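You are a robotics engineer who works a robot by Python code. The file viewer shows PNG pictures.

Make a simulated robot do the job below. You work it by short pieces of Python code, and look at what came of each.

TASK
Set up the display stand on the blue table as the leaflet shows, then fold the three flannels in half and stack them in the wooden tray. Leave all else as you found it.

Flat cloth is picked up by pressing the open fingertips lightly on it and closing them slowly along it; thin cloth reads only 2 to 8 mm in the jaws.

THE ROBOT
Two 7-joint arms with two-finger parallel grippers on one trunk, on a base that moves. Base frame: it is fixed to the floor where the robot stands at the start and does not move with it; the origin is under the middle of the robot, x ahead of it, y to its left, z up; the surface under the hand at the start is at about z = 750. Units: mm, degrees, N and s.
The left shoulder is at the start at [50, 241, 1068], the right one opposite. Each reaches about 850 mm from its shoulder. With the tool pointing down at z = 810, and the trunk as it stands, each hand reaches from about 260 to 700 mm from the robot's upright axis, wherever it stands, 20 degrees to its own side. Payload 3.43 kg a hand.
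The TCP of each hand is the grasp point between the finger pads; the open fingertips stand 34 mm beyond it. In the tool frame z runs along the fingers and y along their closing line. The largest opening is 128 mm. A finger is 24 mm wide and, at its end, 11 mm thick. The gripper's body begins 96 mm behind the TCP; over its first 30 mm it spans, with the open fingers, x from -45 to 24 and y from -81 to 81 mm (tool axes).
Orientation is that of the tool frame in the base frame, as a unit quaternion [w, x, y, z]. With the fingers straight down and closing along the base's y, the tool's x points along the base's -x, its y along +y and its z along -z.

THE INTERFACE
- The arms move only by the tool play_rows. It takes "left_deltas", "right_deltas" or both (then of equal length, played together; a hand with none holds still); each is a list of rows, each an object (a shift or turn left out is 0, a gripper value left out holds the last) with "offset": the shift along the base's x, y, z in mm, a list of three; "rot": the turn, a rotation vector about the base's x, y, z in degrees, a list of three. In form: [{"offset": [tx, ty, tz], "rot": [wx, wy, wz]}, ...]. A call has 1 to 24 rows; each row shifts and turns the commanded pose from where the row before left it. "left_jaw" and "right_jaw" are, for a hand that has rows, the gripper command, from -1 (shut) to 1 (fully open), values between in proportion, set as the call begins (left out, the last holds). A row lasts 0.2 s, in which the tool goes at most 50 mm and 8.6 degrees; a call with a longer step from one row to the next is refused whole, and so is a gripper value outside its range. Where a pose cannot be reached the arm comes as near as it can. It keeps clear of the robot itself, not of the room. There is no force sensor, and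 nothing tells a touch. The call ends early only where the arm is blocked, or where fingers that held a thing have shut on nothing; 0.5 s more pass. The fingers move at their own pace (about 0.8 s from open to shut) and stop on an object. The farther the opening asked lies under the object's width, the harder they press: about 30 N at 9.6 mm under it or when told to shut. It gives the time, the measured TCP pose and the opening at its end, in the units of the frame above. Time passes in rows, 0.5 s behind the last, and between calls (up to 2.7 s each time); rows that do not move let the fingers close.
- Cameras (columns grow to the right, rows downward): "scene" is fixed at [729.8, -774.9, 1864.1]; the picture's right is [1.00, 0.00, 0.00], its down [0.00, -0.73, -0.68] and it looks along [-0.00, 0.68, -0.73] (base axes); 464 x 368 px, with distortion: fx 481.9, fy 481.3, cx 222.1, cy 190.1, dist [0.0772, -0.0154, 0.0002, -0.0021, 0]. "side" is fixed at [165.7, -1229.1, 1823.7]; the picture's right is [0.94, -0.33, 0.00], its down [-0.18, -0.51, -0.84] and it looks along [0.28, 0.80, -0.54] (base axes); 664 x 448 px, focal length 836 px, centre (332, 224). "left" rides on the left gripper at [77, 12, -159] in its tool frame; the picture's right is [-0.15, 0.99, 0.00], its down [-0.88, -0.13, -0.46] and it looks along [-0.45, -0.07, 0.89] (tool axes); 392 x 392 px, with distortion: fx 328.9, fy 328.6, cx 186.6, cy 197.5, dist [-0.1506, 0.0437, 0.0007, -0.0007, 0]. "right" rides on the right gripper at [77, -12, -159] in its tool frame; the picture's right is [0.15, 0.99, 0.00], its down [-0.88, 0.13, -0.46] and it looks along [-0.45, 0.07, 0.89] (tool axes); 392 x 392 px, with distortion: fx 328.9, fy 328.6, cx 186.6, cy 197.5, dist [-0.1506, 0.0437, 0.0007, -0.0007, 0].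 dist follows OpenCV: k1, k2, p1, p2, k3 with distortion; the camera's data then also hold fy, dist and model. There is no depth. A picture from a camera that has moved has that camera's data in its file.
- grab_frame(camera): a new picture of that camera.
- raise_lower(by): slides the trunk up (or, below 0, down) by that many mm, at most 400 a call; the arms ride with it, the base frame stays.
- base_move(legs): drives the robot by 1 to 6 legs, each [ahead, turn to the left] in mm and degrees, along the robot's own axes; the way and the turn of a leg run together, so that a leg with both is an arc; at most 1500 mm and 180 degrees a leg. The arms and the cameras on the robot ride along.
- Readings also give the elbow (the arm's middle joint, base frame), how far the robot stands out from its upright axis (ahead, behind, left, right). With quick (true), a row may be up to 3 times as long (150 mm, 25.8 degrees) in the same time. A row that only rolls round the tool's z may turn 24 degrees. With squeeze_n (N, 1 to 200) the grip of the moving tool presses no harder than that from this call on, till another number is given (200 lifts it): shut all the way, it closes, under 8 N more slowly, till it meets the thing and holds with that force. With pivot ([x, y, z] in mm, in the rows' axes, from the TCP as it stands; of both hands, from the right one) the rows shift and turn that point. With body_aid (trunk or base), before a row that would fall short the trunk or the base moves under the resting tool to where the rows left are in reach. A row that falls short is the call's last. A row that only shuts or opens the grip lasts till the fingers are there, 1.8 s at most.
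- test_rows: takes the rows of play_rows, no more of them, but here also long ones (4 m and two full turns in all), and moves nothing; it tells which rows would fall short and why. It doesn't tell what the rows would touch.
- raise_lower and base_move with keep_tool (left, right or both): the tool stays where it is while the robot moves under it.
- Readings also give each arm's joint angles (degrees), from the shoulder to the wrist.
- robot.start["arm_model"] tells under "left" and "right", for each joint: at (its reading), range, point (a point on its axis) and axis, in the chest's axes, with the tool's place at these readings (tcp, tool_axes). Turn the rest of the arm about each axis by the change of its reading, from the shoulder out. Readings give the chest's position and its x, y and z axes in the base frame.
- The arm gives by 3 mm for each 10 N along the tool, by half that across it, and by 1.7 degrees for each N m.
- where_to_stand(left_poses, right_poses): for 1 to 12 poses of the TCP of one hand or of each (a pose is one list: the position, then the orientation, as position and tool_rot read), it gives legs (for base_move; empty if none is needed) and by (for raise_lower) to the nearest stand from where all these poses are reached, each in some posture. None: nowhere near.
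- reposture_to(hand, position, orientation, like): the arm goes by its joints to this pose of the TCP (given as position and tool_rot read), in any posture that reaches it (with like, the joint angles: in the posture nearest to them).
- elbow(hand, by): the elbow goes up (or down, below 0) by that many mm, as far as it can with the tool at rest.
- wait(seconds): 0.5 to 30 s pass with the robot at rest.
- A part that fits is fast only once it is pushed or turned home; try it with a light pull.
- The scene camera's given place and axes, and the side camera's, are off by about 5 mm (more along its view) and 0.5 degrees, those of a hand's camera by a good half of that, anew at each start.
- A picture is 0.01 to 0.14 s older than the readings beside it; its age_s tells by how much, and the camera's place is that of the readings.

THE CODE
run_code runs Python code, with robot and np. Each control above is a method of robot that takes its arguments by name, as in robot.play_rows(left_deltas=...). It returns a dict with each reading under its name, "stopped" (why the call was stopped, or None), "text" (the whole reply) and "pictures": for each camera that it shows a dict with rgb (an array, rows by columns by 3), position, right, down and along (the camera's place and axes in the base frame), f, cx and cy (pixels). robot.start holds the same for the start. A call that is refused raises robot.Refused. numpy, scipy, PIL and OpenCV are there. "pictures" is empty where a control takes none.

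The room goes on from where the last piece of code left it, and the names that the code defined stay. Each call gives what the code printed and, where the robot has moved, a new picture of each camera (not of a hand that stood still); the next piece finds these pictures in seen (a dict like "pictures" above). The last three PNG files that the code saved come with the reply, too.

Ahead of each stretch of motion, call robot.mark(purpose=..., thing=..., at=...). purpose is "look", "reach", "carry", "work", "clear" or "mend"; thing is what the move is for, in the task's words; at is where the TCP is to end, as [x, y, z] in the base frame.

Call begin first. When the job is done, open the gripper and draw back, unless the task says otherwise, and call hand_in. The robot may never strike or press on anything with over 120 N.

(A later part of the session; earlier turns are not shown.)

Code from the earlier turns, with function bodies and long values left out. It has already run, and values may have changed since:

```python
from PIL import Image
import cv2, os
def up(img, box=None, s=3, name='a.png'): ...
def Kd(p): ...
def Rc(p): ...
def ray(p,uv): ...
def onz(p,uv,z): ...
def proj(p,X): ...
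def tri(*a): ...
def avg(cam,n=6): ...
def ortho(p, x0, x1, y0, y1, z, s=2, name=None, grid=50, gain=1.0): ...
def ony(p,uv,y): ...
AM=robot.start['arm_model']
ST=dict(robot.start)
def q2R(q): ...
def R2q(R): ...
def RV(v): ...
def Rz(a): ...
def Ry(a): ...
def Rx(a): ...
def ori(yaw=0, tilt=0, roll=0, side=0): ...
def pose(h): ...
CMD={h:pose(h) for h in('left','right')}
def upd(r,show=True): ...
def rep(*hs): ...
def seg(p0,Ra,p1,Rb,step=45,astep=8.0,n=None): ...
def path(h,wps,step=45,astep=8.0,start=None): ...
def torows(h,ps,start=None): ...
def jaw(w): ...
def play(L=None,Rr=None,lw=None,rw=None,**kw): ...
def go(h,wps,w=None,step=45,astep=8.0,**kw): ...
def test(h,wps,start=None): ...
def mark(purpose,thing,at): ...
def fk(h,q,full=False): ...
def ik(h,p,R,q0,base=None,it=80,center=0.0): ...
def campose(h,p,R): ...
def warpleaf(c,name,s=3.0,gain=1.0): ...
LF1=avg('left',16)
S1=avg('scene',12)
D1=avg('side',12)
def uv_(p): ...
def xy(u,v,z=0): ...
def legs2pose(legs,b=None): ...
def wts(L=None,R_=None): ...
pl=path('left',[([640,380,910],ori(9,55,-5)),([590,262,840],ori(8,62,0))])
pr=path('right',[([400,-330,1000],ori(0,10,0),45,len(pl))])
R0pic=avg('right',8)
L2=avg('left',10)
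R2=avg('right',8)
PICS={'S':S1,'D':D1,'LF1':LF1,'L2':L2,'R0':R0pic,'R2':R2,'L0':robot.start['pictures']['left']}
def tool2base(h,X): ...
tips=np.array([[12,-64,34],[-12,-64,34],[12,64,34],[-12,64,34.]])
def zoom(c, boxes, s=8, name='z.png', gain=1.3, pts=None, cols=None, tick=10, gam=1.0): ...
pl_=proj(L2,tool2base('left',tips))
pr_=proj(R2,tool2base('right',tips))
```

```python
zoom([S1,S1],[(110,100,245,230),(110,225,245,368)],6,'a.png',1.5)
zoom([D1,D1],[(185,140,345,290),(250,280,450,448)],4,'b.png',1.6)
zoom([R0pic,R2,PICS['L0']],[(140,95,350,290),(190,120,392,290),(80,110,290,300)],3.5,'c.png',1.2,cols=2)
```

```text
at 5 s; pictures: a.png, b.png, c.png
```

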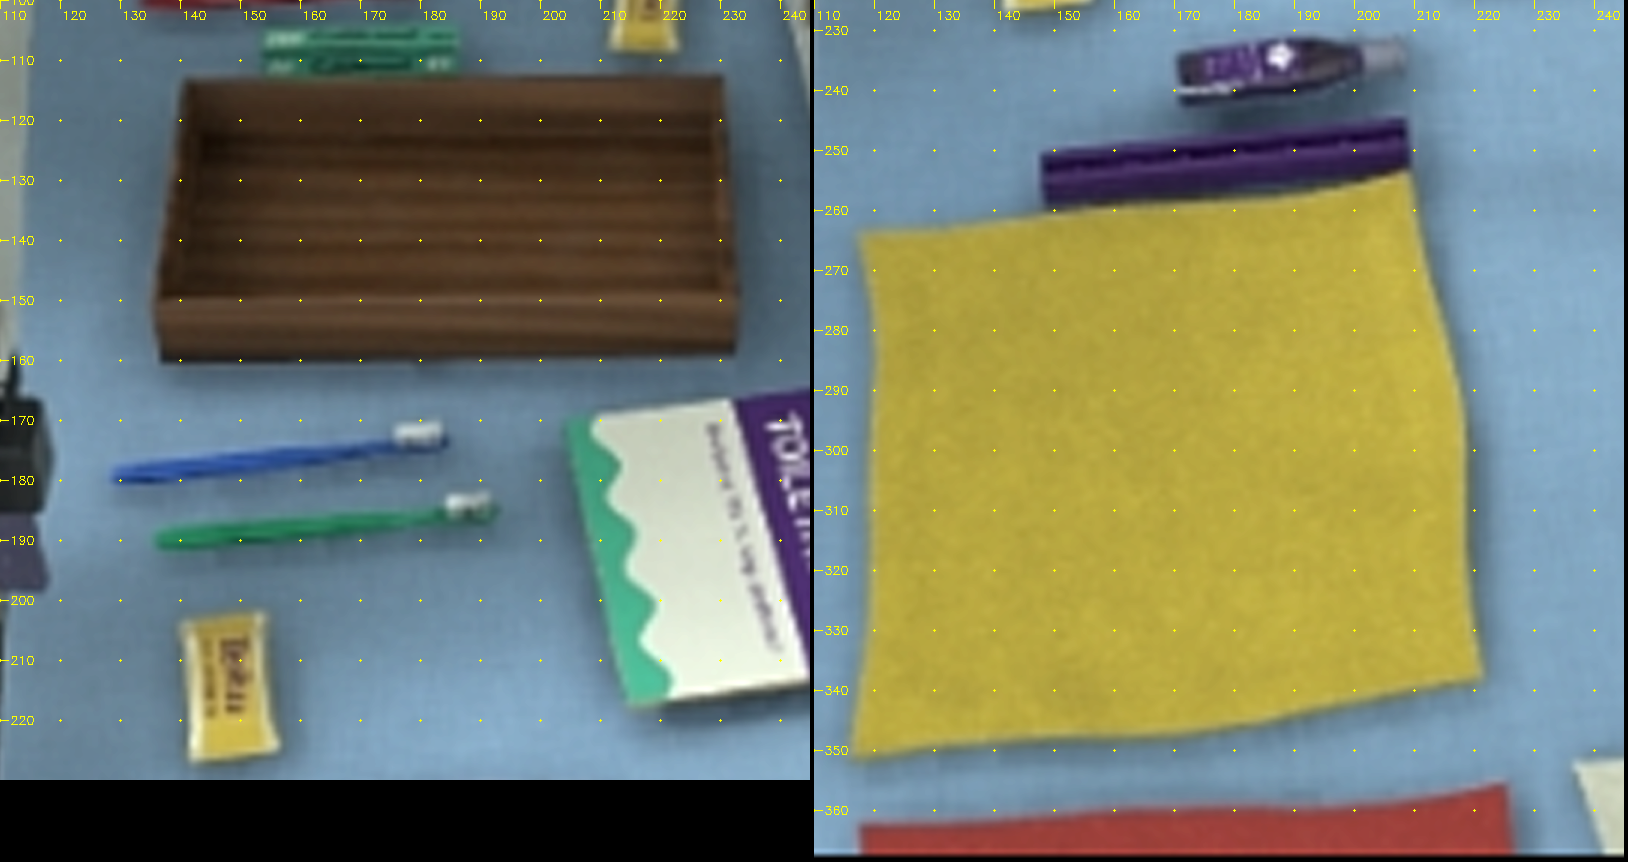

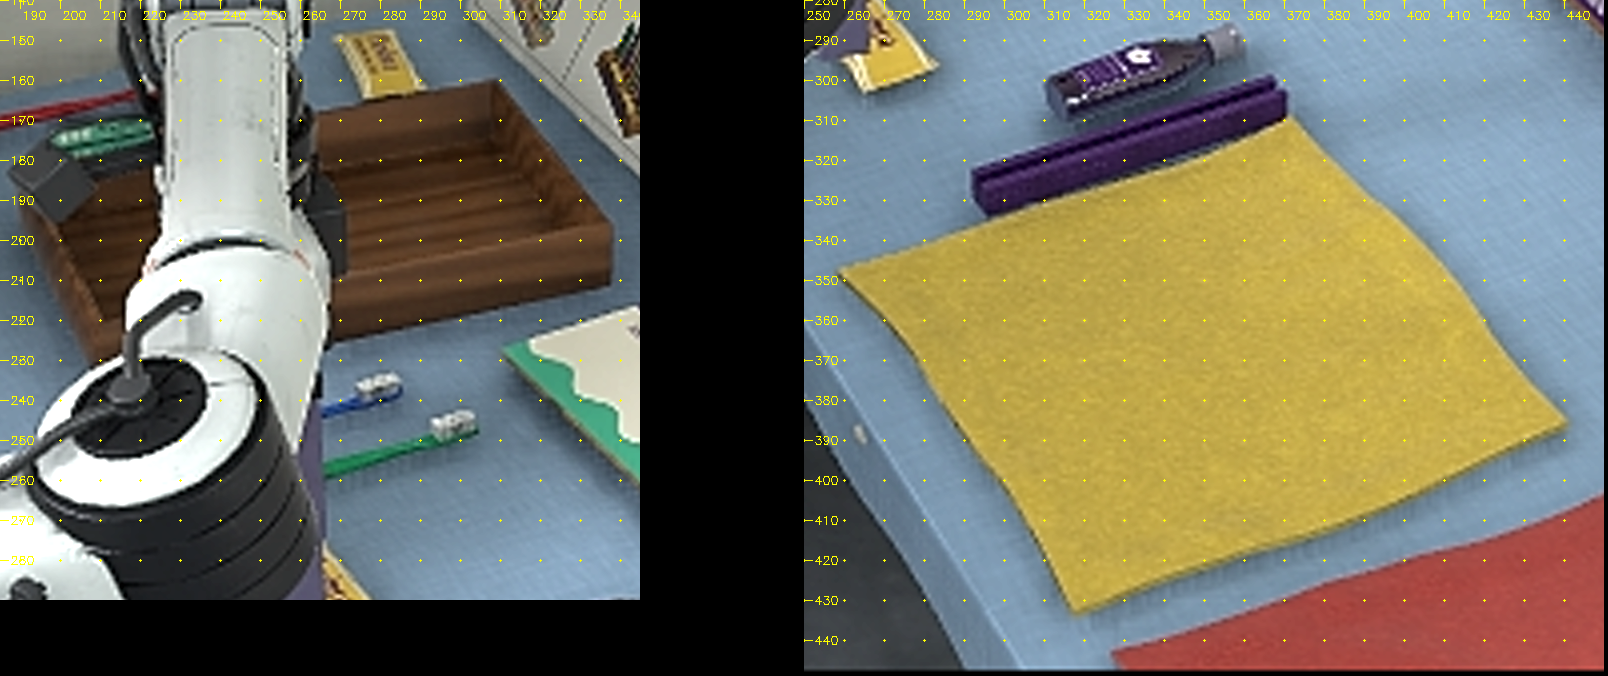

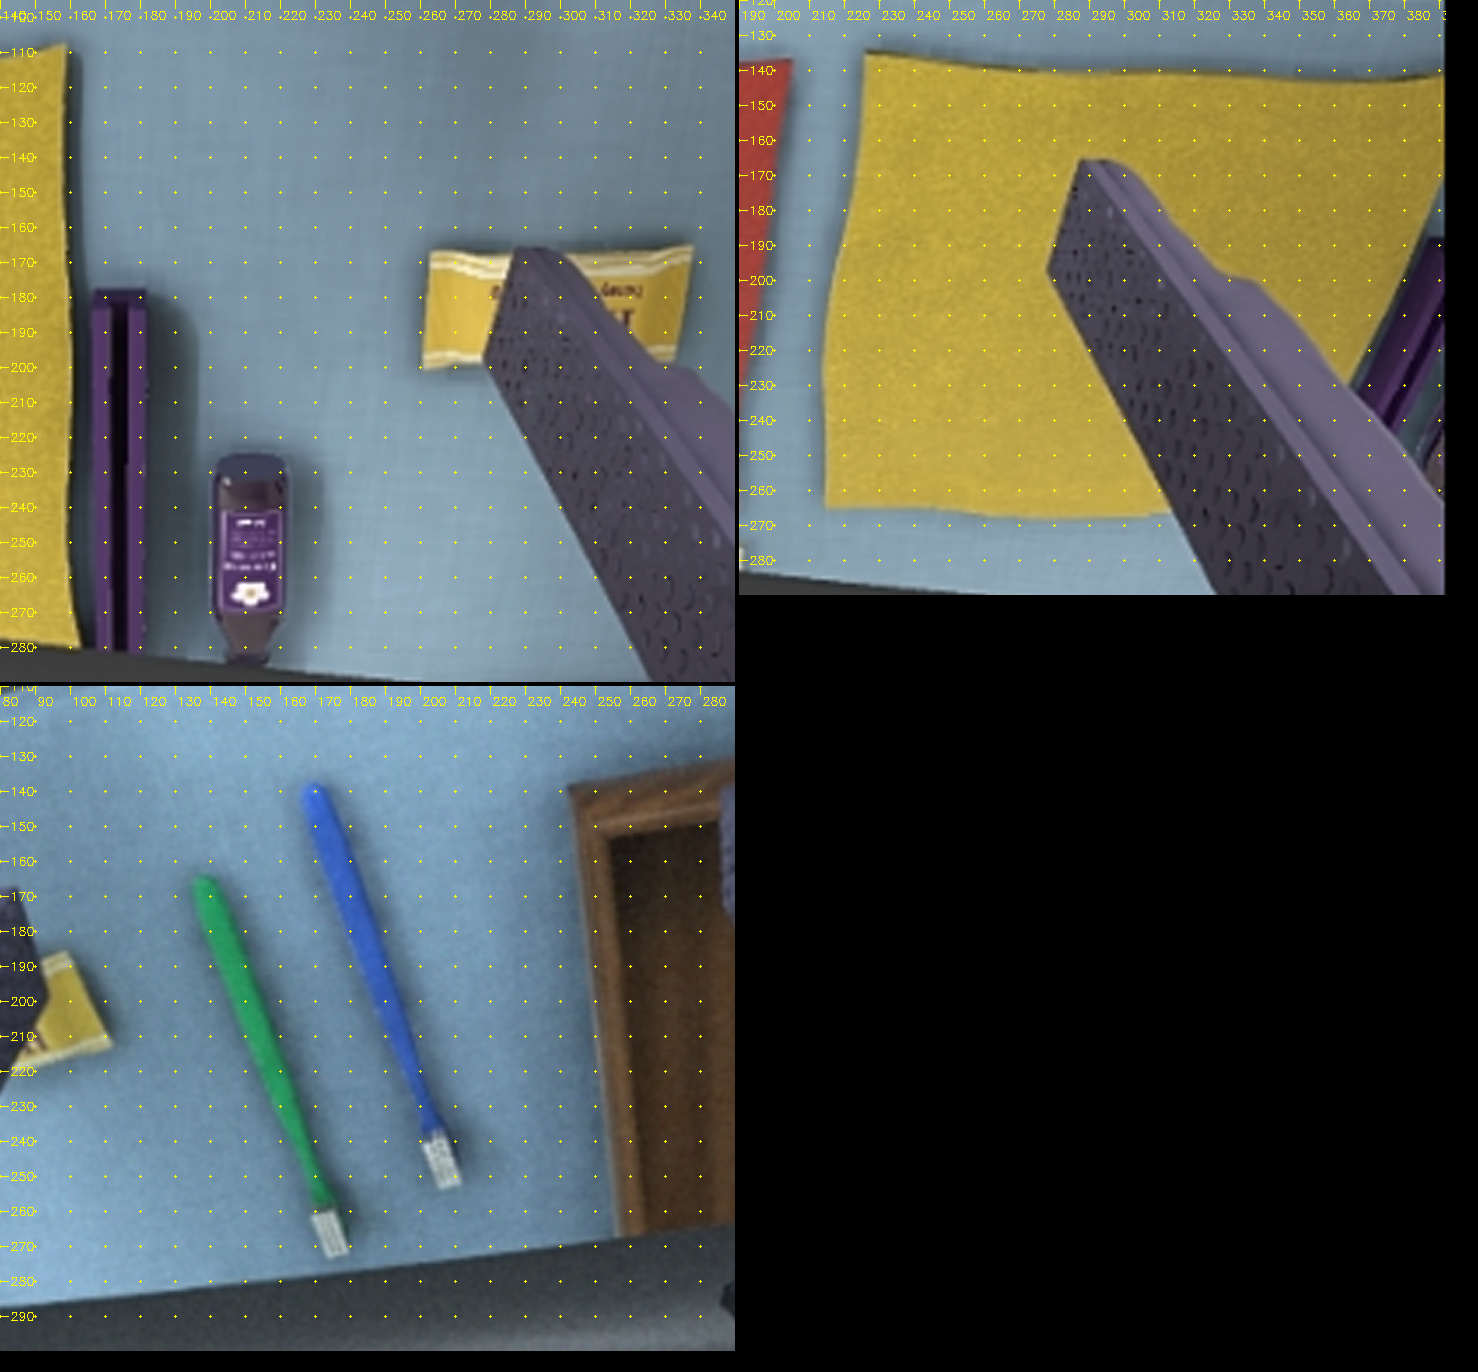

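```python
from scipy.optimize import least_squares
CAMOF={'S':'scene','D':'side','LF1':'left','L2':'left','L0':'left','R0':'right','R2':'right'}
OBS={
'S':dict(sNL=(204.1,169.7),sFL=(245.9,164.7),sFR=(260.4,211),sNR=(214.6,217.3),bNL=(271,220.3),bFL=(318.7,215.9),bFR=(349.9,309),bNR=(294,314.9),T_bNR=(292.7,322.6),red=(302,251.7),green=(304.7,261.1),blue=(307.7,271),fl2=(285.1,193),phL=(315.3,228.6),phR=(336.9,293.7),
 tNR=(135.5,149.5),tFR=(233.3,148.7),T_tFR=(232.5,159.2),T_tNR=(136.8,160.3),tFL=(230.7,112.5),bbr=(179.7,171.5),gbr=(188,183.2),btail=(128.5,179.3),gtail=(135.8,190),oNL=(140,203.7),oFL=(154.5,201.8),oFR=(156.7,225),oNR=(141.8,227.2),yNL=(117.3,263.8),yNR=(116.2,351.5),yFR=(221.5,338),fl1=(187.8,234.2),pNL=(147.8,250.5),pFL=(208.8,244.8),rNL=(117.7,362.3)),
'D':dict(sNL=(310.6,226.6),sFL=(360.6,211.4),sFR=(409.2,252.4),sNR=(356.6,270.8),bNL=(430.6,254.4),bFL=(483,238.4),bFR=(573.6,314),bNR=(516.2,335),T_bNR=(514,350.6),T_bNL=(429.6,268.4),red=(487,275.4),green=(495.8,283.4),blue=(505,291.4),fl2=(428,228),fl1=(334,293.8),phL=(488.2,250.8),phR=(550.6,303.8),
 tFL=(309.5,160),tFR=(338.5,196.5),T_tFR=(337.7,211),bbr=(279.3,235.3),gbr=(298,244.5),oFR=(283.7,296.5),oNR=(265,303.5),yNL=(258,347.5),yNR=(318,433),yFR=(441.5,385.5),pNL=(292,322.3),pNR=(295.3,326.3),pFL=(367.5,298.5),rNL=(326.7,442.7)),
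'L2':dict(sNL=(256,97),sNR=(30.8,136.6),sFR=(92,156),sFL=(246.6,131.4),T_bNL=(56.6,152.2),bFL=(93.2,184.6),T_tFR=(289.4,105),gbr=(190.2,78.4),bbr=(280,52)),
'R0':dict(yNL=(158.9,107.3),pNL=(182,181.9),pNR=(166.3,182.1),fl1=(211.4,264.4),oNR=(262.9,167),oNL=(338.3,165),oFR=(260.9,201)),
'R2':dict(yNR=(226,135.1),yFR=(214.6,264.9),rNL=(205.4,136.9)),
'L0':dict(gtail=(138,164.3),btail=(169.4,137.7),gbr=(174.3,266.3),bbr=(206.3,246.3),oNL=(99.4,185.4),oFL=(112.3,212.9),T_tNR=(242,138.9),tNR=(247.7,148.9)),
}
TIPO={'left':np.array([(84.8,167.3),(94.2,198.7),(286.1,138.6),(286.9,172.6)]),'right':np.array([(80.5,136.6),(80.4,171.0),(286.8,166.2),(277.8,198.6)])}
TCAM={}
for h,c in(('left',L2),('right',R2)):
    p,R=pose(h); t=dict(c); t['position']=R.T@(c['position']-p)
    for k in('right','down','along'): t[k]=R.T@c[k]
    TCAM[h]=t
COR={k:np.zeros(6) for k in('scene','side','left','right')}
def cor(c,cam,d=None):
    d=COR[cam] if d is None else d
    M=Rc(c); U,_,Vt=np.linalg.svd(M); M=U@Vt
    o=dict(c); o['position']=np.array(c['position'])+M@d[:3]; M=M@RV(d[3:])
    o['right'],o['down'],o['along']=M.T; return o
EXTRA=[]
def bundle(verbose=True):
    global PT,ZT
    names=sorted({n for o in OBS.values() for n in o}); names=[n for n in names if sum(n in o for o in OBS.values())>1]
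    X0=np.array([tri(*[(PICS[k],o[n]) for k,o in OBS.items() if n in o])[0] for n in names])
    cams=list(COR)
    def res(x,det=False):
        C={k:x[6*i:6*i+6] for i,k in enumerate(cams)}; zt,fw,fz=x[24:27]; X=x[27:].reshape(-1,3); out=[];D={}
        for k,o in OBS.items():
            ns=[n for n in o if n in names]
            e=proj(cor(PICS[k],CAMOF[k],C[CAMOF[k]]),X[[names.index(n) for n in ns]])-np.array([o[n] for n in ns]); out.append(e.ravel()/(0.4 if k in 'SD' else 0.6)); D[k]=dict(zip(ns,e.round(1).tolist()))
        for h in TIPO:
            e=proj(cor(TCAM[h],h,C[h]),tips*[fw/12,1,0]+[0,0,fz])-TIPO[h]; out.append(e.ravel()/0.4); D[h]=e.round(1).tolist()
        for k in cams:
            s=(5,5,10,.5,.5,.5) if k in('scene','side') else (3,3,4,.3,.3,.3); out.append(C[k]/np.array(s))
        out.append([(X[i,2]-zt)/0.5 for i,n in enumerate(names) if n.startswith('T_')]); out.append([(zt-750)/3,(fw-12)/.5,(fz-34)/.7])
        for grp in (['bNL','bFL','bFR','bNR','red','green','blue','phL','phR'],['sNL','sNR','sFL','sFR'],['tNR','tFR','tFL']):
            z=np.array([X[names.index(n),2] for n in grp if n in names]); out.append((z-z.mean())/0.4)
        return D if det else np.concatenate(out)
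    s=least_squares(res,np.r_[np.concatenate([COR[k] for k in cams]),750,12,34,X0.ravel()],loss='soft_l1',f_scale=1.5)
    for i,k in enumerate(cams): COR[k]=s.x[6*i:6*i+6]; print(k,COR[k].round(2))
    ZT=s.x[24]; print('table',s.x[24:27].round(2),'rms',np.sqrt(np.mean(s.fun**2)).round(2))
    PT=dict(zip(names,s.x[27:].reshape(-1,3)))
    D=res(s.x,True)
    for k,d in D.items():
        print(k,{n:e for n,e in d.items() if max(map(abs,e))>1.0} if isinstance(d,dict) else d)
    if verbose:
        for n in names: print(n,PT[n].round(1),end='; ')
bundle()
```

```text
scene [-1.7  -2.23  2.59 -0.22  0.04 -0.61]
side [-2.31  1.94  2.59 -0.02  0.2  -0.15]
left [ 0.05  0.45 -2.36  0.19  0.05  0.13]
right [ 1.88 -1.54  3.17 -0.48  0.08 -0.22]
table [751.33  11.47  32.75] rms 0.49
S {'tNR': [-0.3, 1.1]}
D {}
L2 {}
R0 {}
R2 {}
L0 {}
left [[0.1, -0.0], [0.2, 0.1], [-0.0, 0.1], [-0.1, 0.0]]
right [[0.2, -0.1], [-0.1, 0.2], [0.3, -0.0], [-0.5, -0.4]]
T_bNL [866.7 110.2 751.4]; T_bNR [ 906.  -188.6  751.3]; T_tFR [757.4 402.2 751.3]; T_tNR [440.6 390.  751.4]; bFL [1004.2  128.   790.2]; bFR [1044.  -169.6  790.3]; bNL [866.1 109.1 790.3]; bNR [ 905.1 -188.6  790.3]; bbr [587.1 326.5 765.3]; blue [952.8 -61.1 790.3]; btail [425.7 300.2 753.2]; fl1 [629.   68.5 771.5]; fl2 [918.2 232.2 772.7]; gbr [616.3 275.8 765.5]; green [948.4 -30.5 790.3]; gtail [454.7 254.2 753. ]; oFL [518.8 203.9 755.6]; oFR [534.7 113.2 756.4]; oNL [475.6 196.2 753.4]; oNR [491.8 105.1 754.7]; pFL [689.8  33.7 769.6]; pNL [521.1  14.2 766.2]; pNR [522.2  -3.6 769.8]; phL [990.4  80.6 790.3]; phR [1018.7 -127.1  790.3]; rNL [ 487.7 -295.1  755.1]; red [9.444e+02 2.000e-01 7.903e+02]; sFL [800.6 360.5 767.1]; sFR [840.4 163.4 767.1]; sNL [665.5 334.  767.1]; sNR [704.7 136.5 767. ]; tFL [750.  598.4 794.4];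 tFR [759.  403.1 794.4]; tNR [439.8 390.4 794.5]; yFR [ 729.5 -233.7  755.5]; yNL [441.8 -22.5 754.4]; yNR [ 480.5 -269.6  755.4];
at 5 s; pictures: none, as the robot has not moved
```

```python
def C(k): return cor(PICS[k],CAMOF[k])
def snap(k,cam,n=8):
    PICS[k]=avg(cam,n); CAMOF[k]=cam; return C(k)
TH=7.5
c=C('R0')
a=[onz(c,u,769) for u in[(182,181.9),(166.3,182.1),(181.3,280),(167.6,280)]]; print(np.round(a,1))
n=(a[0]+a[1])/2; f=(a[2]+a[3])/2; yawA=np.degrees(np.arctan2(*(f-n)[1::-1])); print(n,yawA)
dA=Rz(6.8)@[1,0,0]
gA=n+dA*20; gA[2]=786; RA=ori(6.8,45)
pre=gA+[0,0,32]-dA*10
wps=[([540,120,860],ori(7,53)),(pre,RA)]
test('left',wps+[(gA,RA)])
mark('reach','display stand post',gA)
go('left',wps,w=30); rep('left')
c=snap('L3','left')
zoom(c,[(120,100,270,290)],6,'a.png',1.4,proj(c,np.array(a+[PT['pFL']])))
```

```text
[[518.8  13.9 769. ]
 [521.7  -3.7 769. ]
 [663.4  33.8 769. ]
 [666.2  15.5 769. ]]
[520.22925954   5.09888972 769.        ] 7.701679492341575
left hand would fall short: row 1, 2, 3 (row 1: joint 1, 2 at its end (1 is at the shoulder); short by 85.0 mm and 5.0 degrees; another posture of the arm reaches the last pose; with body_aid the robot looks for a place from which the rows are in reach)
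left [567.  199.6 849.9] err [ 36.8 193.3  31.9] [  1.8 -12.8   0.7] w 30.4 q [-66. 147.  43. 120.  26. -68. 122.] elb [301.0, 399.0, 1162.0]
t 5.7 base [2.6, -2.4, -0.1] chest [0.0, -0.0, 1067.6]
at 6 s; pictures: scene, left, side, a.png
```

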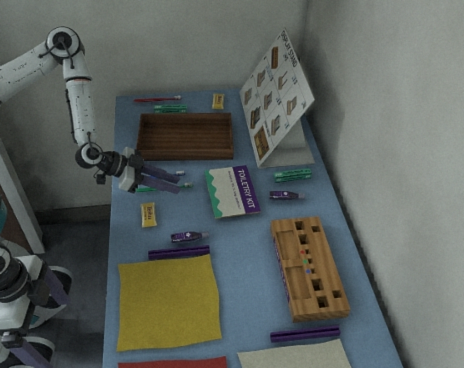

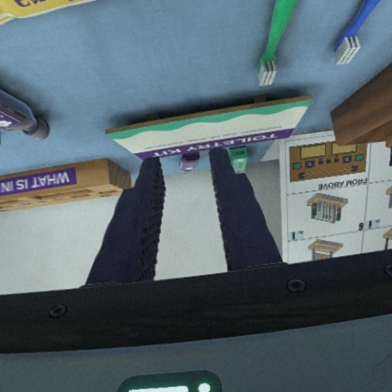

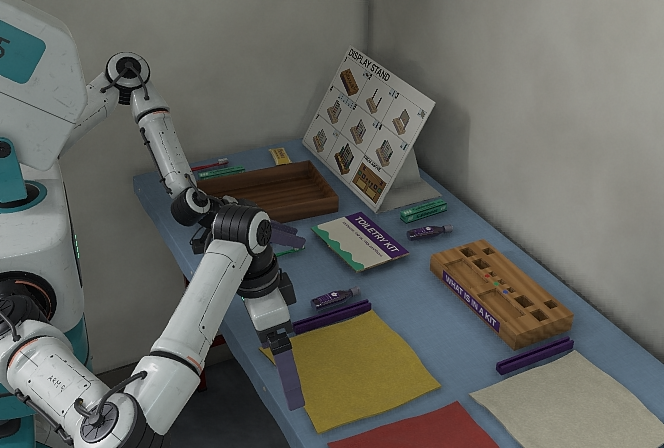

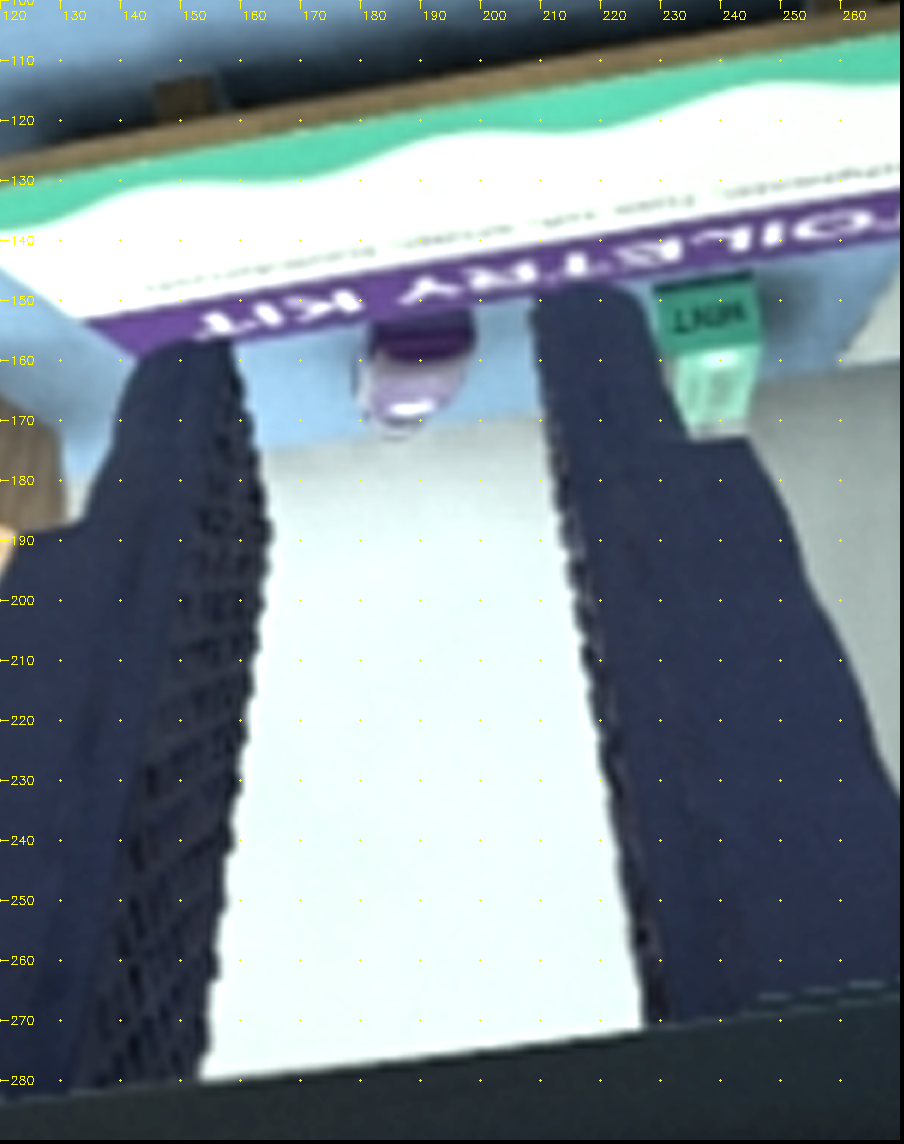

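```python
def play(L=None,Rr=None,lw=None,rw=None,check=True,**kw):
    P_={'left':L,'right':Rr}; P_={h:list(v) for h,v in P_.items() if v}
    n=max(len(v) for v in P_.values())
    for h in P_: P_[h]+= [P_[h][-1]]*(n-len(P_[h]))
    for i in range(0,n,24):
        a={}
        for h,v in P_.items(): a[h+'_deltas']=torows(h,v[i:i+24])
        if check:
            t=robot.test_rows(**a)['text']
            if 'every row is in reach' not in t: raise RuntimeError(t)
        a.update(kw)
        for h in P_:
            w=lw if h=='left' else rw
            if w is not None and i==0: a[h+'_jaw']=jaw(w)
        r=upd(robot.play_rows(**a)); bad=bool(r.get('stopped'))
        for h,v in P_.items():
            CMD[h]=v[i:i+24][-1]
            if np.linalg.norm(pose(h)[0]-CMD[h][0])>12: bad=True
        if bad:
            print(r['text'][:900])
            for h in P_: CMD[h]=pose(h)
            raise RuntimeError('move ended early')
    return r
CMD['left']=pose('left')
rng=np.random.default_rng(0)
def sols(h,p,R,base=None,n=40,center=0.3):
    rg=np.array(AM[h]['range']); out=[]
    for i in range(n):
        q,e,m,el=ik(h,p,R,rng.uniform(rg[:,0],rg[:,1]),base,it=70,center=center)
        if e<2 and not any(np.abs(q-o[0]).max()<20 for o in out): out.append((q,m,el))
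    out.sort(key=lambda o:-o[1]); return out
def show(s,k=6):
    for q,m,el in s[:k]: print('  ',q.round(),'marg',round(m),'elb',el.round())
print('pre'); show(sols('left',pre,RA))
def B(u,v,h,z=1068): p=xy(u,v); return (p[0],p[1],h+TH,z)
hL=PT['phL'];hR=PT['phR']; print(uv_(hL),uv_(hR))
RL=ori(TH-90,-45); RRt=ori(TH+90,-45)
for hd in (-70,-90,-105):
  b=B(205,-60,hd)
  print(hd,'left hole'); show(sols('left',hL+xy(0,-14,130),RL,b,25),4)
  print('post B'); show(sols('left',xy(830,-333,786),RA,b,25),4)
  print('right hole'); show(sols('left',hR+xy(0,14,130),RRt,b,25),4)
```

```text
pre
   [ 100.    7. -115.  103. -131.   79.  -65.] marg 30 elb [ 360.  259. 1111.]
   [ 83.  12. -98. 103.  36. -91. 102.] marg 24 elb [ 357.  284. 1025.]
   [  36.   -2.  -50.  104.  -11. -103.   53.] marg 12 elb [246. 213. 826.]
   [  24.  -14.  -38.  103.  153.   97. -144.] marg 9 elb [191. 151. 803.]
[992.48729966 -49.34344913] [ 993.39257862 -258.96418519]
-70 left hole
   [92. 28. 88. 43. 45. 90. 88.] marg 25 elb [ 715. -125. 1077.]
   [ -53.  124.    3.   43.  109. -100.  -55.] marg 13 elb [ 745.   16. 1157.]
   [119.  39. 143.  43. 154. -86. -67.] marg 4 elb [ 727.  -59. 1168.]
post B
   [  84.   67. -104.  108. -140.   92.  -62.] marg 23 elb [ 758.   38. 1048.]
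   [  21.   -1.   19.  108.  140.   92. -145.] marg 22 elb [508. -82. 786.]
   [ 21.  -1.  19. 108. -41. -92.  34.] marg 22 elb [507. -83. 786.]
   [ 65.  67. -81. 108.  35. -97. 112.] marg 18 elb [ 753.   49. 1011.]
right hole
   [ 46.  95. -49.  60. -46.  65. -63.] marg 50 elb [ 722.  179. 1088.]
   [ 75.  94. -72.  60. -52.  67. -61.] marg 48 elb [ 723.  179. 1075.]
   [ -0. 108. -29.  60. -13.  57. -78.] marg 39 elb [ 721.  156. 1154.]
   [-11.  80.  32.  60. -72.  77. -56.] marg 38 elb [ 725.  168. 1025.]
-90 left hole
   [93. 51. 87. 55. 45. 80. 78.] marg 35 elb [ 730. -198. 1078.]
   [-18. 121. -65.  55. -48.  81. 118.] marg 26 elb [ 737.  -67. 1200.]
   [  75.   52.   79.   55. -112.  -90. -109.] marg 25 elb [ 733. -186. 1025.]
   [  4. 115. -61.  55. 109. -92. -56.] marg 23 elb [ 742.  -14. 1185.]
post B
   [ 49. 101. -78. 122.  40. -85. 126.] marg 22 elb [ 759.   16. 1097.]
   [ 20. 104. -54. 122.  43. -81. 131.] marg 22 elb [ 758.   -3. 1126.]
   [  30.  102.  -62.  122. -138.   83.  -51.] marg 22 elb [ 759.    5. 1114.]
   [   8.  106.  -45.  122. -136.   78.  -46.] marg 22 elb [ 756.  -15. 1142.]
right hole
   [108. 122. -84.  60. 111. -82. 117.] marg 25 elb [ 710.  124. 1026.]
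   [ 39. 123. -93.  60.   9.  64. -96.] marg 24 elb [ 713.   80. 1186.]
   [ 62. 123. -90.  60. -19.  65. -82.] marg 24 elb [ 707.  118. 1141.]
   [ 140.   61.   82.   60.   90.   94. -121.] marg 21 elb [ 747.  -96. 1170.]
-105 left hole
   [109.  74.  78.  49.  38.  76.  78.] marg 39 elb [ 737. -214. 1093.]
   [ -15.  112. -113.   49.  -10.   71.   97.] marg 34 elb [ 733. -170. 1166.]
   [77. 75. 90. 49. 58. 82. 72.] marg 33 elb [ 738. -213. 1054.]
   [  22.  118. -109.   49.  -51.   80.  112.] marg 29 elb [ 730.  -96. 1186.]
post B
   [ 83.   9. 112. 127. 144.  44. 127.] marg 17 elb [ 469. -420. 1023.]
   [ 82.   8. 112. 127. -37. -45. -52.] marg 17 elb [ 467. -420. 1018.]
   [ 55. 124. -98. 127.  38. -72. 132.] marg 17 elb [ 727.  -22. 1156.]
   [ 38.  -0.  90. 127. -37. -73.  -9.] marg 17 elb [ 437. -307.  825.]
right hole
   [106. 134. -68.  46. 102. -93. 108.] marg 13 elb [ 702.   51. 1019.]
   [  75.  136. -101.   46.  -21.   76.  -87.] marg 11 elb [ 696.   59. 1120.]
   [ 96. 136. -79.  46. -60.  86. -75.] marg 11 elb [ 697.   65. 1051.]
   [  42.  124. -137.   46. -135.  -81.   68.] marg 10 elb [ 721.  -30. 1180.]
at 6 s; pictures: none, as the robot has not moved
```

```python
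def repost(h,p,R,like=None):
    a=dict(hand=h,position=[float(x) for x in p],orientation=R2q(R))
    if like is not None: a['like']=[float(x) for x in like]
    r=upd(robot.reposture_to(**a)); CMD[h]=(np.array(p,float),R)
    if np.linalg.norm(pose(h)[0]-CMD[h][0])>8: print(r['text'][:600]); CMD[h]=pose(h); raise RuntimeError('reposture off')
    return r
dA=Rz(7.2)@[1,0,0]; RA=ori(7.2,45)
gA=np.array([520.7,5.2,786])+dA*20; pre=gA+[0,0,32]-dA*10
mark('reach','display stand post',gA)
go('left',[([570,215,930],ori(7,52))])
p1=pre+[-5,15,100]
q,e,m,el=ik('left',p1,RA,[90,12,-100,103,36,-91,102],center=0.2); print(q.round(),e,m,el.round())
repost('left',p1,RA,q); rep('left')
go('left',[(pre,RA)],w=30); rep('left')
c=snap('L4','left')
zoom(c,[(120,60,270,290)],5,'a.png',1.4,proj(c,np.array(a+[PT['pFL']])))
```

```text
[ 104.   14. -101.  108.   57.  -88.  104.] 1.6140428288623166e-13 26.528870347035408 [ 350.  296. 1139.]
left [525.4  21.9 918.6] err [-0.2  0.4  0.6] [-0.1 -0.  -0. ] w 30.4 q [102.  14. -98. 108.  55. -90. 102.] elb [350.0, 299.0, 1125.0]
t 12.1 base [2.6, -2.4, -0.1] chest [-0.0, 0.1, 1066.9]
left [530.3   6.7 817.8] err [-0.3  0.2 -0.2] [-0.1 -0.  -0. ] w 30.4 q [  92.   10. -106.  102.   44.  -86.  108.] elb [359.0, 275.0, 1068.0]
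t 13.2 base [2.6, -2.4, -0.1] chest [-0.1, 0.1, 1065.9]
at 13 s; pictures: scene, left, side, a.png
```

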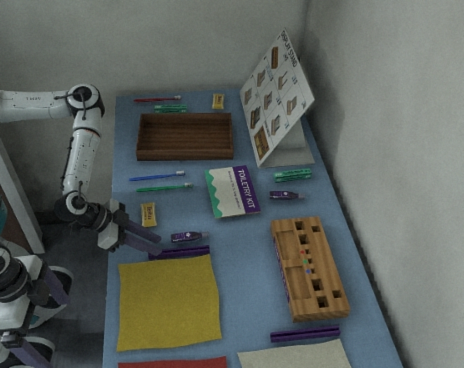

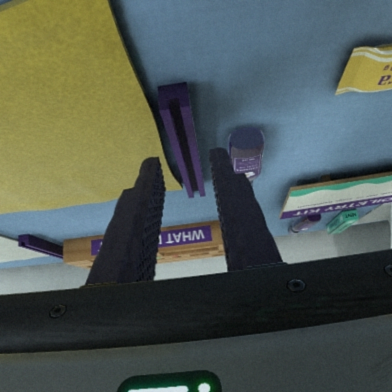

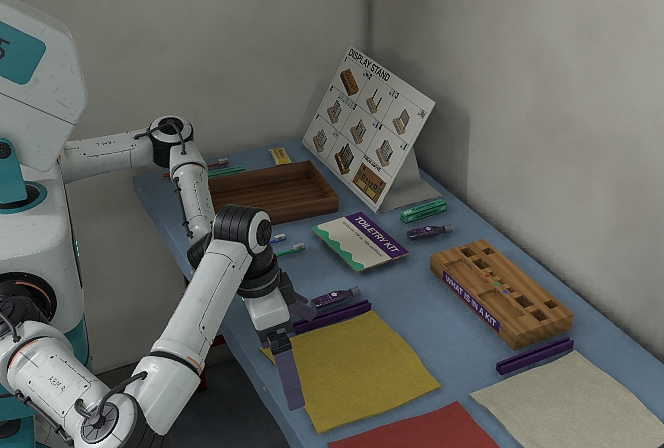

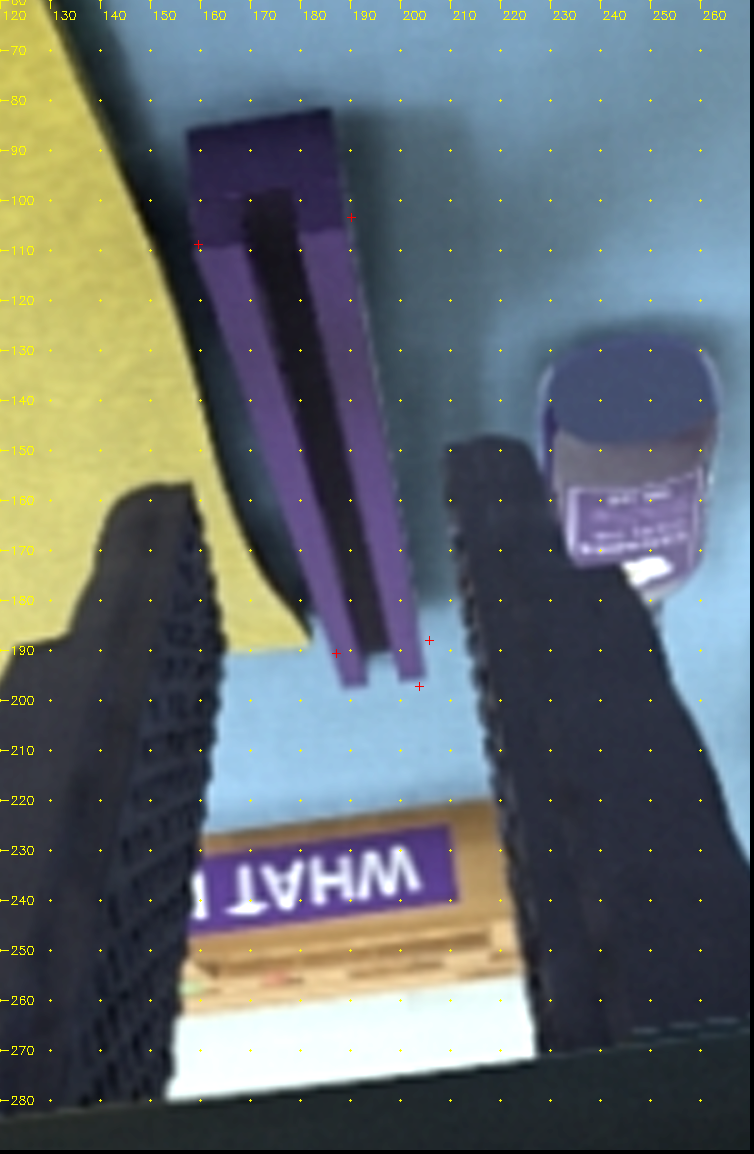

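```python
c=C('L4')
bt=[onz(c,u,ZT) for u in[(157.4,85.9),(186.3,81.4)]]; print(np.round(bt,1))
for z in (768.5,769.3):
    t=np.array([onz(c,u,z) for u in[(158.8,109.8),(189.5,105.6),(188.3,197.5),(205.3,195.8),(168.6,108.5),(179.8,107)]]); print(t.round(1))
nA=(t[0]+t[1])/2; fA=(t[2]+t[3])/2; yawA=np.degrees(np.arctan2(*(fA-nA)[1::-1])); print(nA,fA,yawA,np.linalg.norm(fA-nA))
dA=Rz(yawA)@[1,0,0]; RA=ori(yawA,45); gA=nA+dA*20; gA[2]=785.5
go('left',[(gA,RA,20)],w=27); rep('left')
go('left',[(None,None)],w=0); rep('left')
c=snap('L5','left'); GA=pose('left')
mark('carry','display stand post',hL+[0,0,140])
go('left',[(gA+[0,0,20],None,20),(gA+[0,0,150],None)]); rep('left')
c=snap('L6','left')
zoom([C('L5'),C('L6')],[(130,100,260,290)]*2,5,'a.png',1.4)
```

```text
[[523.6  -3.8 751.3]
 [521.4  13.6 751.3]]
[[523.4  -4.2 768.5]
 [521.6  13.6 768.5]
 [689.5  17.3 768.5]
 [689.   35.3 768.5]
 [522.9   1.5 768.5]
 [522.3   8.  768.5]]
[[522.2  -4.2 769.3]
 [520.4  13.5 769.3]
 [687.   17.1 769.3]
 [686.6  35.  769.3]
 [521.7   1.5 769.3]
 [521.1   7.9 769.3]]
[521.33724433   4.65949664 769.3       ] [686.82048122  26.08753562 769.3       ] 7.378043808583598 166.86480319887622
left [541.    7.1 785.6] err [-0.2 -0.1  0.1] [-0.  -0.  -0.1] w 27.6 q [  88.    9. -109.   98.   40.  -82.  109.] elb [359.0, 269.0, 1052.0]
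t 14.1 base [2.6, -2.4, -0.1] chest [-0.1, -0.0, 1068.1]
left [541.    7.1 785.8] err [-0.2 -0.1  0.3] [ 0.  -0.1 -0.2] w 17.1 q [  88.    9. -109.   98.   40.  -82.  109.] elb [359.0, 269.0, 1052.0]
t 14.9 base [2.6, -2.4, -0.1] chest [-0.0, -0.0, 1068.1]
left [541.4   7.2 935.7] err [ 0.2 -0.   0.2] [-0.1  0.1 -0.1] w 17.1 q [103.  12. -97. 102.  57. -90.  99.] elb [351.0, 284.0, 1132.0]
t 16.2 base [2.6, -2.4, -0.1] chest [0.2, 0.1, 1067.4]
at 16 s; pictures: scene, left, side, a.png
```

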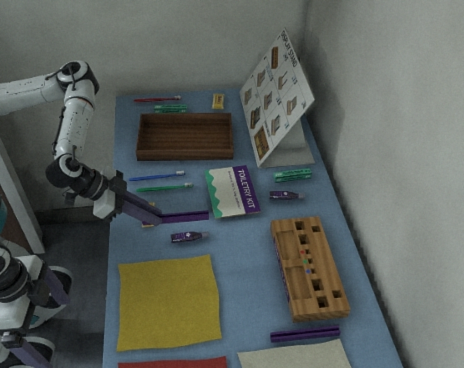

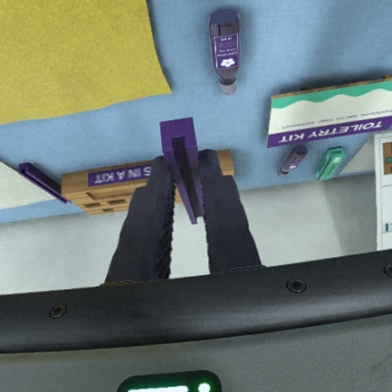

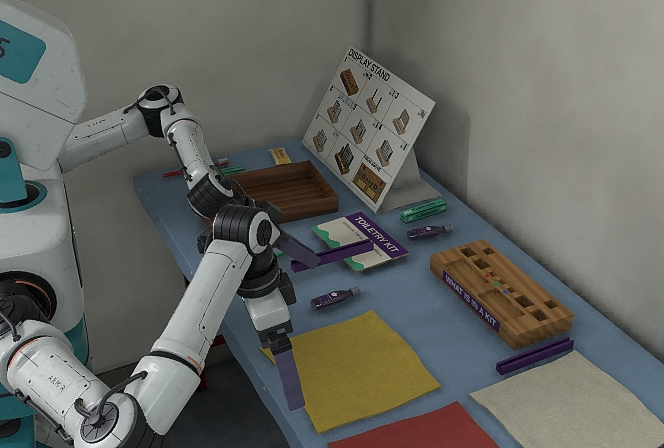

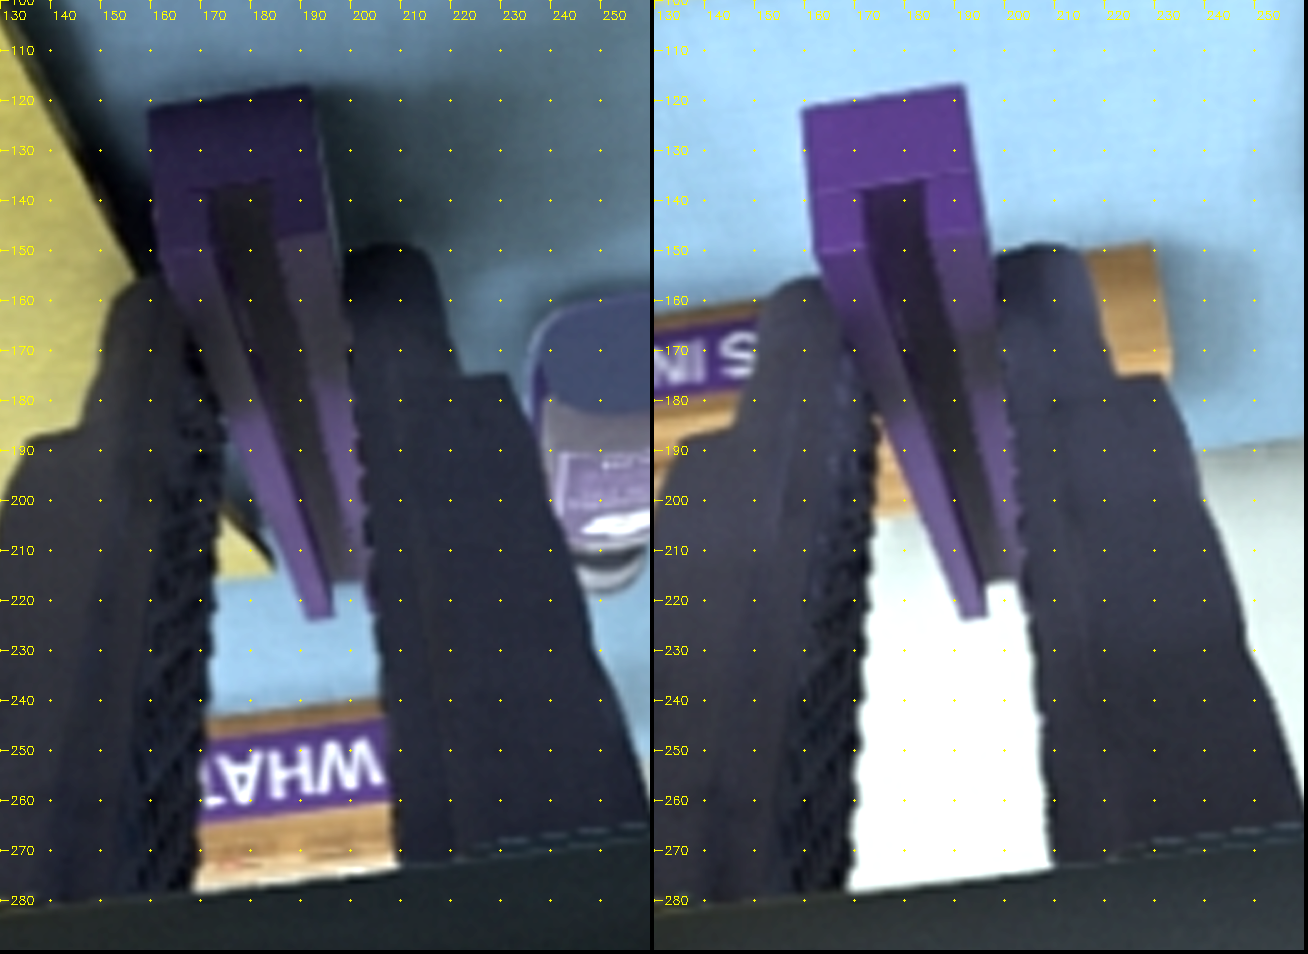

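```python
def drive(legs,**kw):
    r=upd(robot.base_move(legs=[[float(a),float(b)] for a,b in legs],**kw))
    for h in CMD: CMD[h]=pose(h)
    b=ST['robot x, y, heading']; print('base',b,'uv',uv_(b).round(),'rel',round(b[2]-TH,1),'chest',ST['chest position'],'out',ST['stands out'])
    return r
# post in hand: frame with z = top direction, x = groove direction
def frame(z,x):
    z=np.array(z,float);z/=np.linalg.norm(z);x=np.array(x,float);x=x-z*(x@z);x/=np.linalg.norm(x);return np.array([x,np.cross(z,x),z]).T
footA=np.array([522.3,4.7,760.3])+dA*170
HELD=(GA[1].T@(footA-GA[0]),GA[1].T@frame(-dA,[0,0,1]))
def toolfor(foot,F,H=None):
    H=H or HELD; R=F@H[1].T; return np.array(foot,float)-R@H[0],R
mark('carry','display stand post',toolfor(hL+[0,0,15],frame([0,0,1],xy(0,-1)))[0])
r=drive([[211,-16.6],[0,-65.9]]); rep()
```

```text
STOPPED: stopped in leg 2: the robot was blocked (the scanner: something stands in the base's way); the commanded pose is now the measured one
base [205.9, -26.5, -41.2] uv [201. -53.] rel -48.7 chest [205.9, -30.5, 1067.5] out [580.0, 280.0, 340.0, 590.0]
left [ 618.3 -381.3  935.6] err [0. 0. 0.] [0. 0. 0.] w 17.1 q [103.  12. -97. 102.  57. -90.  99.] elb [657.0, -47.0, 1132.0]
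right [ 289.7 -542.   999.8] err [0. 0. 0.] [0. 0. 0.] w 128.1 q [ 110.   70.  -80.  115.  -78.  106. -133.] elb [-17.0, -535.0, 1113.0]
t 23.2 base [205.9, -26.5, -41.2] chest [205.9, -30.5, 1067.5]
at 23 s; pictures: scene, right, left, side
```

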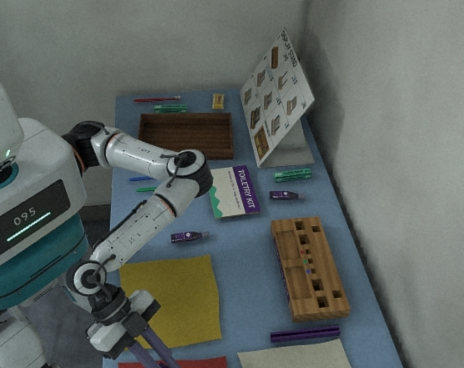

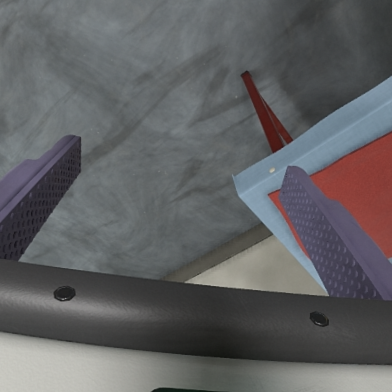

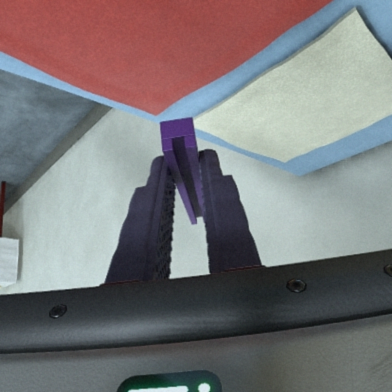

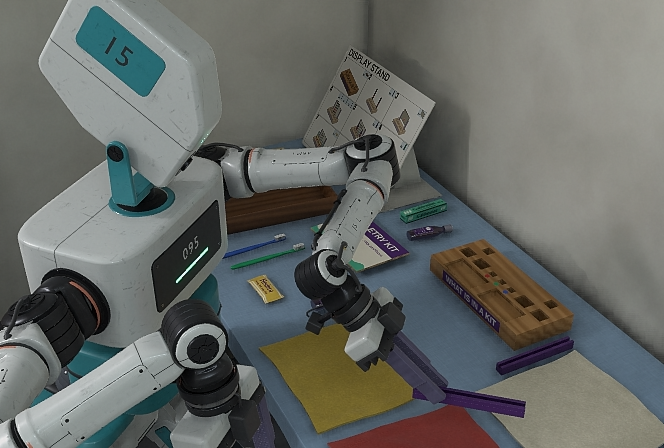

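```python
print(r['text'])
c=snap('S2','scene'); d=snap('D2','side')
zoom([c,d],[(0,180,160,368),(60,250,300,448)],4,'a.png',1.7)
FL=frame([0,0,1],xy(0,-1)); FRr=frame([0,0,1],xy(0,1))
for nm,h_,F in(('L',hL,FL),('R',hR,FRr)):
    for dz in (15,-30):
        p,R=toolfor(h_+[0,0,dz],F); print(nm,p.round()); show(sols('left',p,R,None,25),4); wts(L=[(p,R)])
print('B'); show(sols('left',xy(830,-333,786),RA,None,25),4)
```

```text
time: 23.2
left_position: [618.3, -381.3, 935.6]
left_tool_rot: [0.366, 0.269, 0.884, -0.112]
left_gripper_width: 17.1
left_joint angles: [102.6, 11.7, -96.6, 102.0, 56.6, -89.8, 98.9]
left_elbow: [657.0, -47.0, 1132.0]
right_position: [289.7, -542.0, 999.8]
right_tool_rot: [0.082, 0.35, 0.933, -0.03]
right_gripper_width: 128.1
right_joint angles: [109.9, 70.3, -80.5, 115.1, -78.5, 105.5, -133.4]
right_elbow: [-17.0, -535.0, 1113.0]
trunk travel left (down, up): [-239.0, 162.0]
robot x, y, heading: [205.9, -26.5, -41.2]
stands out: [580.0, 280.0, 340.0, 590.0]
chest position: [205.9, -30.5, 1067.5]
chest axes: [[0.753, -0.658, 0.0], [0.658, 0.753, 0.0], [0.0, 0.0, 1.0]]
stopped in leg 2: the robot was blocked (the scanner: something stands in the base's way); the commanded pose is now the measured one
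L [994.  55. 956.]
[ 841. -781.  -26.] uv [ 732. -884.] by 0.0
L [994.  55. 911.]
[ 841. -781.  -26.] uv [ 732. -884.] by 0.0
R [1015. -102.  956.]
   [ 86.  50. -58.  33. -77.  80. -61.] marg 31 elb [ 712.  151. 1064.]
   [103.  20. 109.  33. 108.  90. -93.] marg 25 elb [ 694.   32. 1125.]
   [ 98.  19.  95.  33. -56. -94.  89.] marg 21 elb [ 695.   26. 1107.]
   [-65. 137.  22.  33.   6.  68. -79.] marg 1 elb [ 702.  134. 1149.]
legs: None
by: None
R [1015. -102.  911.]
   [ 79.  50. -55.  35. 103. -77. 118.] marg 33 elb [ 710.  156. 1040.]
   [ 77.  49. -47.  35. -83.  79. -62.] marg 33 elb [ 710.  152. 1033.]
   [ 86.  52. -76.  35. -61.  72. -64.] marg 33 elb [ 710.  163. 1059.]
   [ 73.  46. -33.  35.  85. -83. 118.] marg 32 elb [ 709.  142. 1021.]
legs: None
by: None
B
   [  92.   28. -114.   82. -130.   82.  -66.] marg 33 elb [ 701.   35. 1067.]
   [ 75.  31. -89.  82.  34. -92. 103.] marg 23 elb [697.  54. 998.]
   [ 37.   3. -18.  82. -27. -95.  56.] marg 20 elb [561.  -6. 833.]
   [  35.  -10.   -3.   82.  138.   88. -135.] marg 13 elb [512. -45. 829.]
at 23 s; pictures: scene, side, a.png
```

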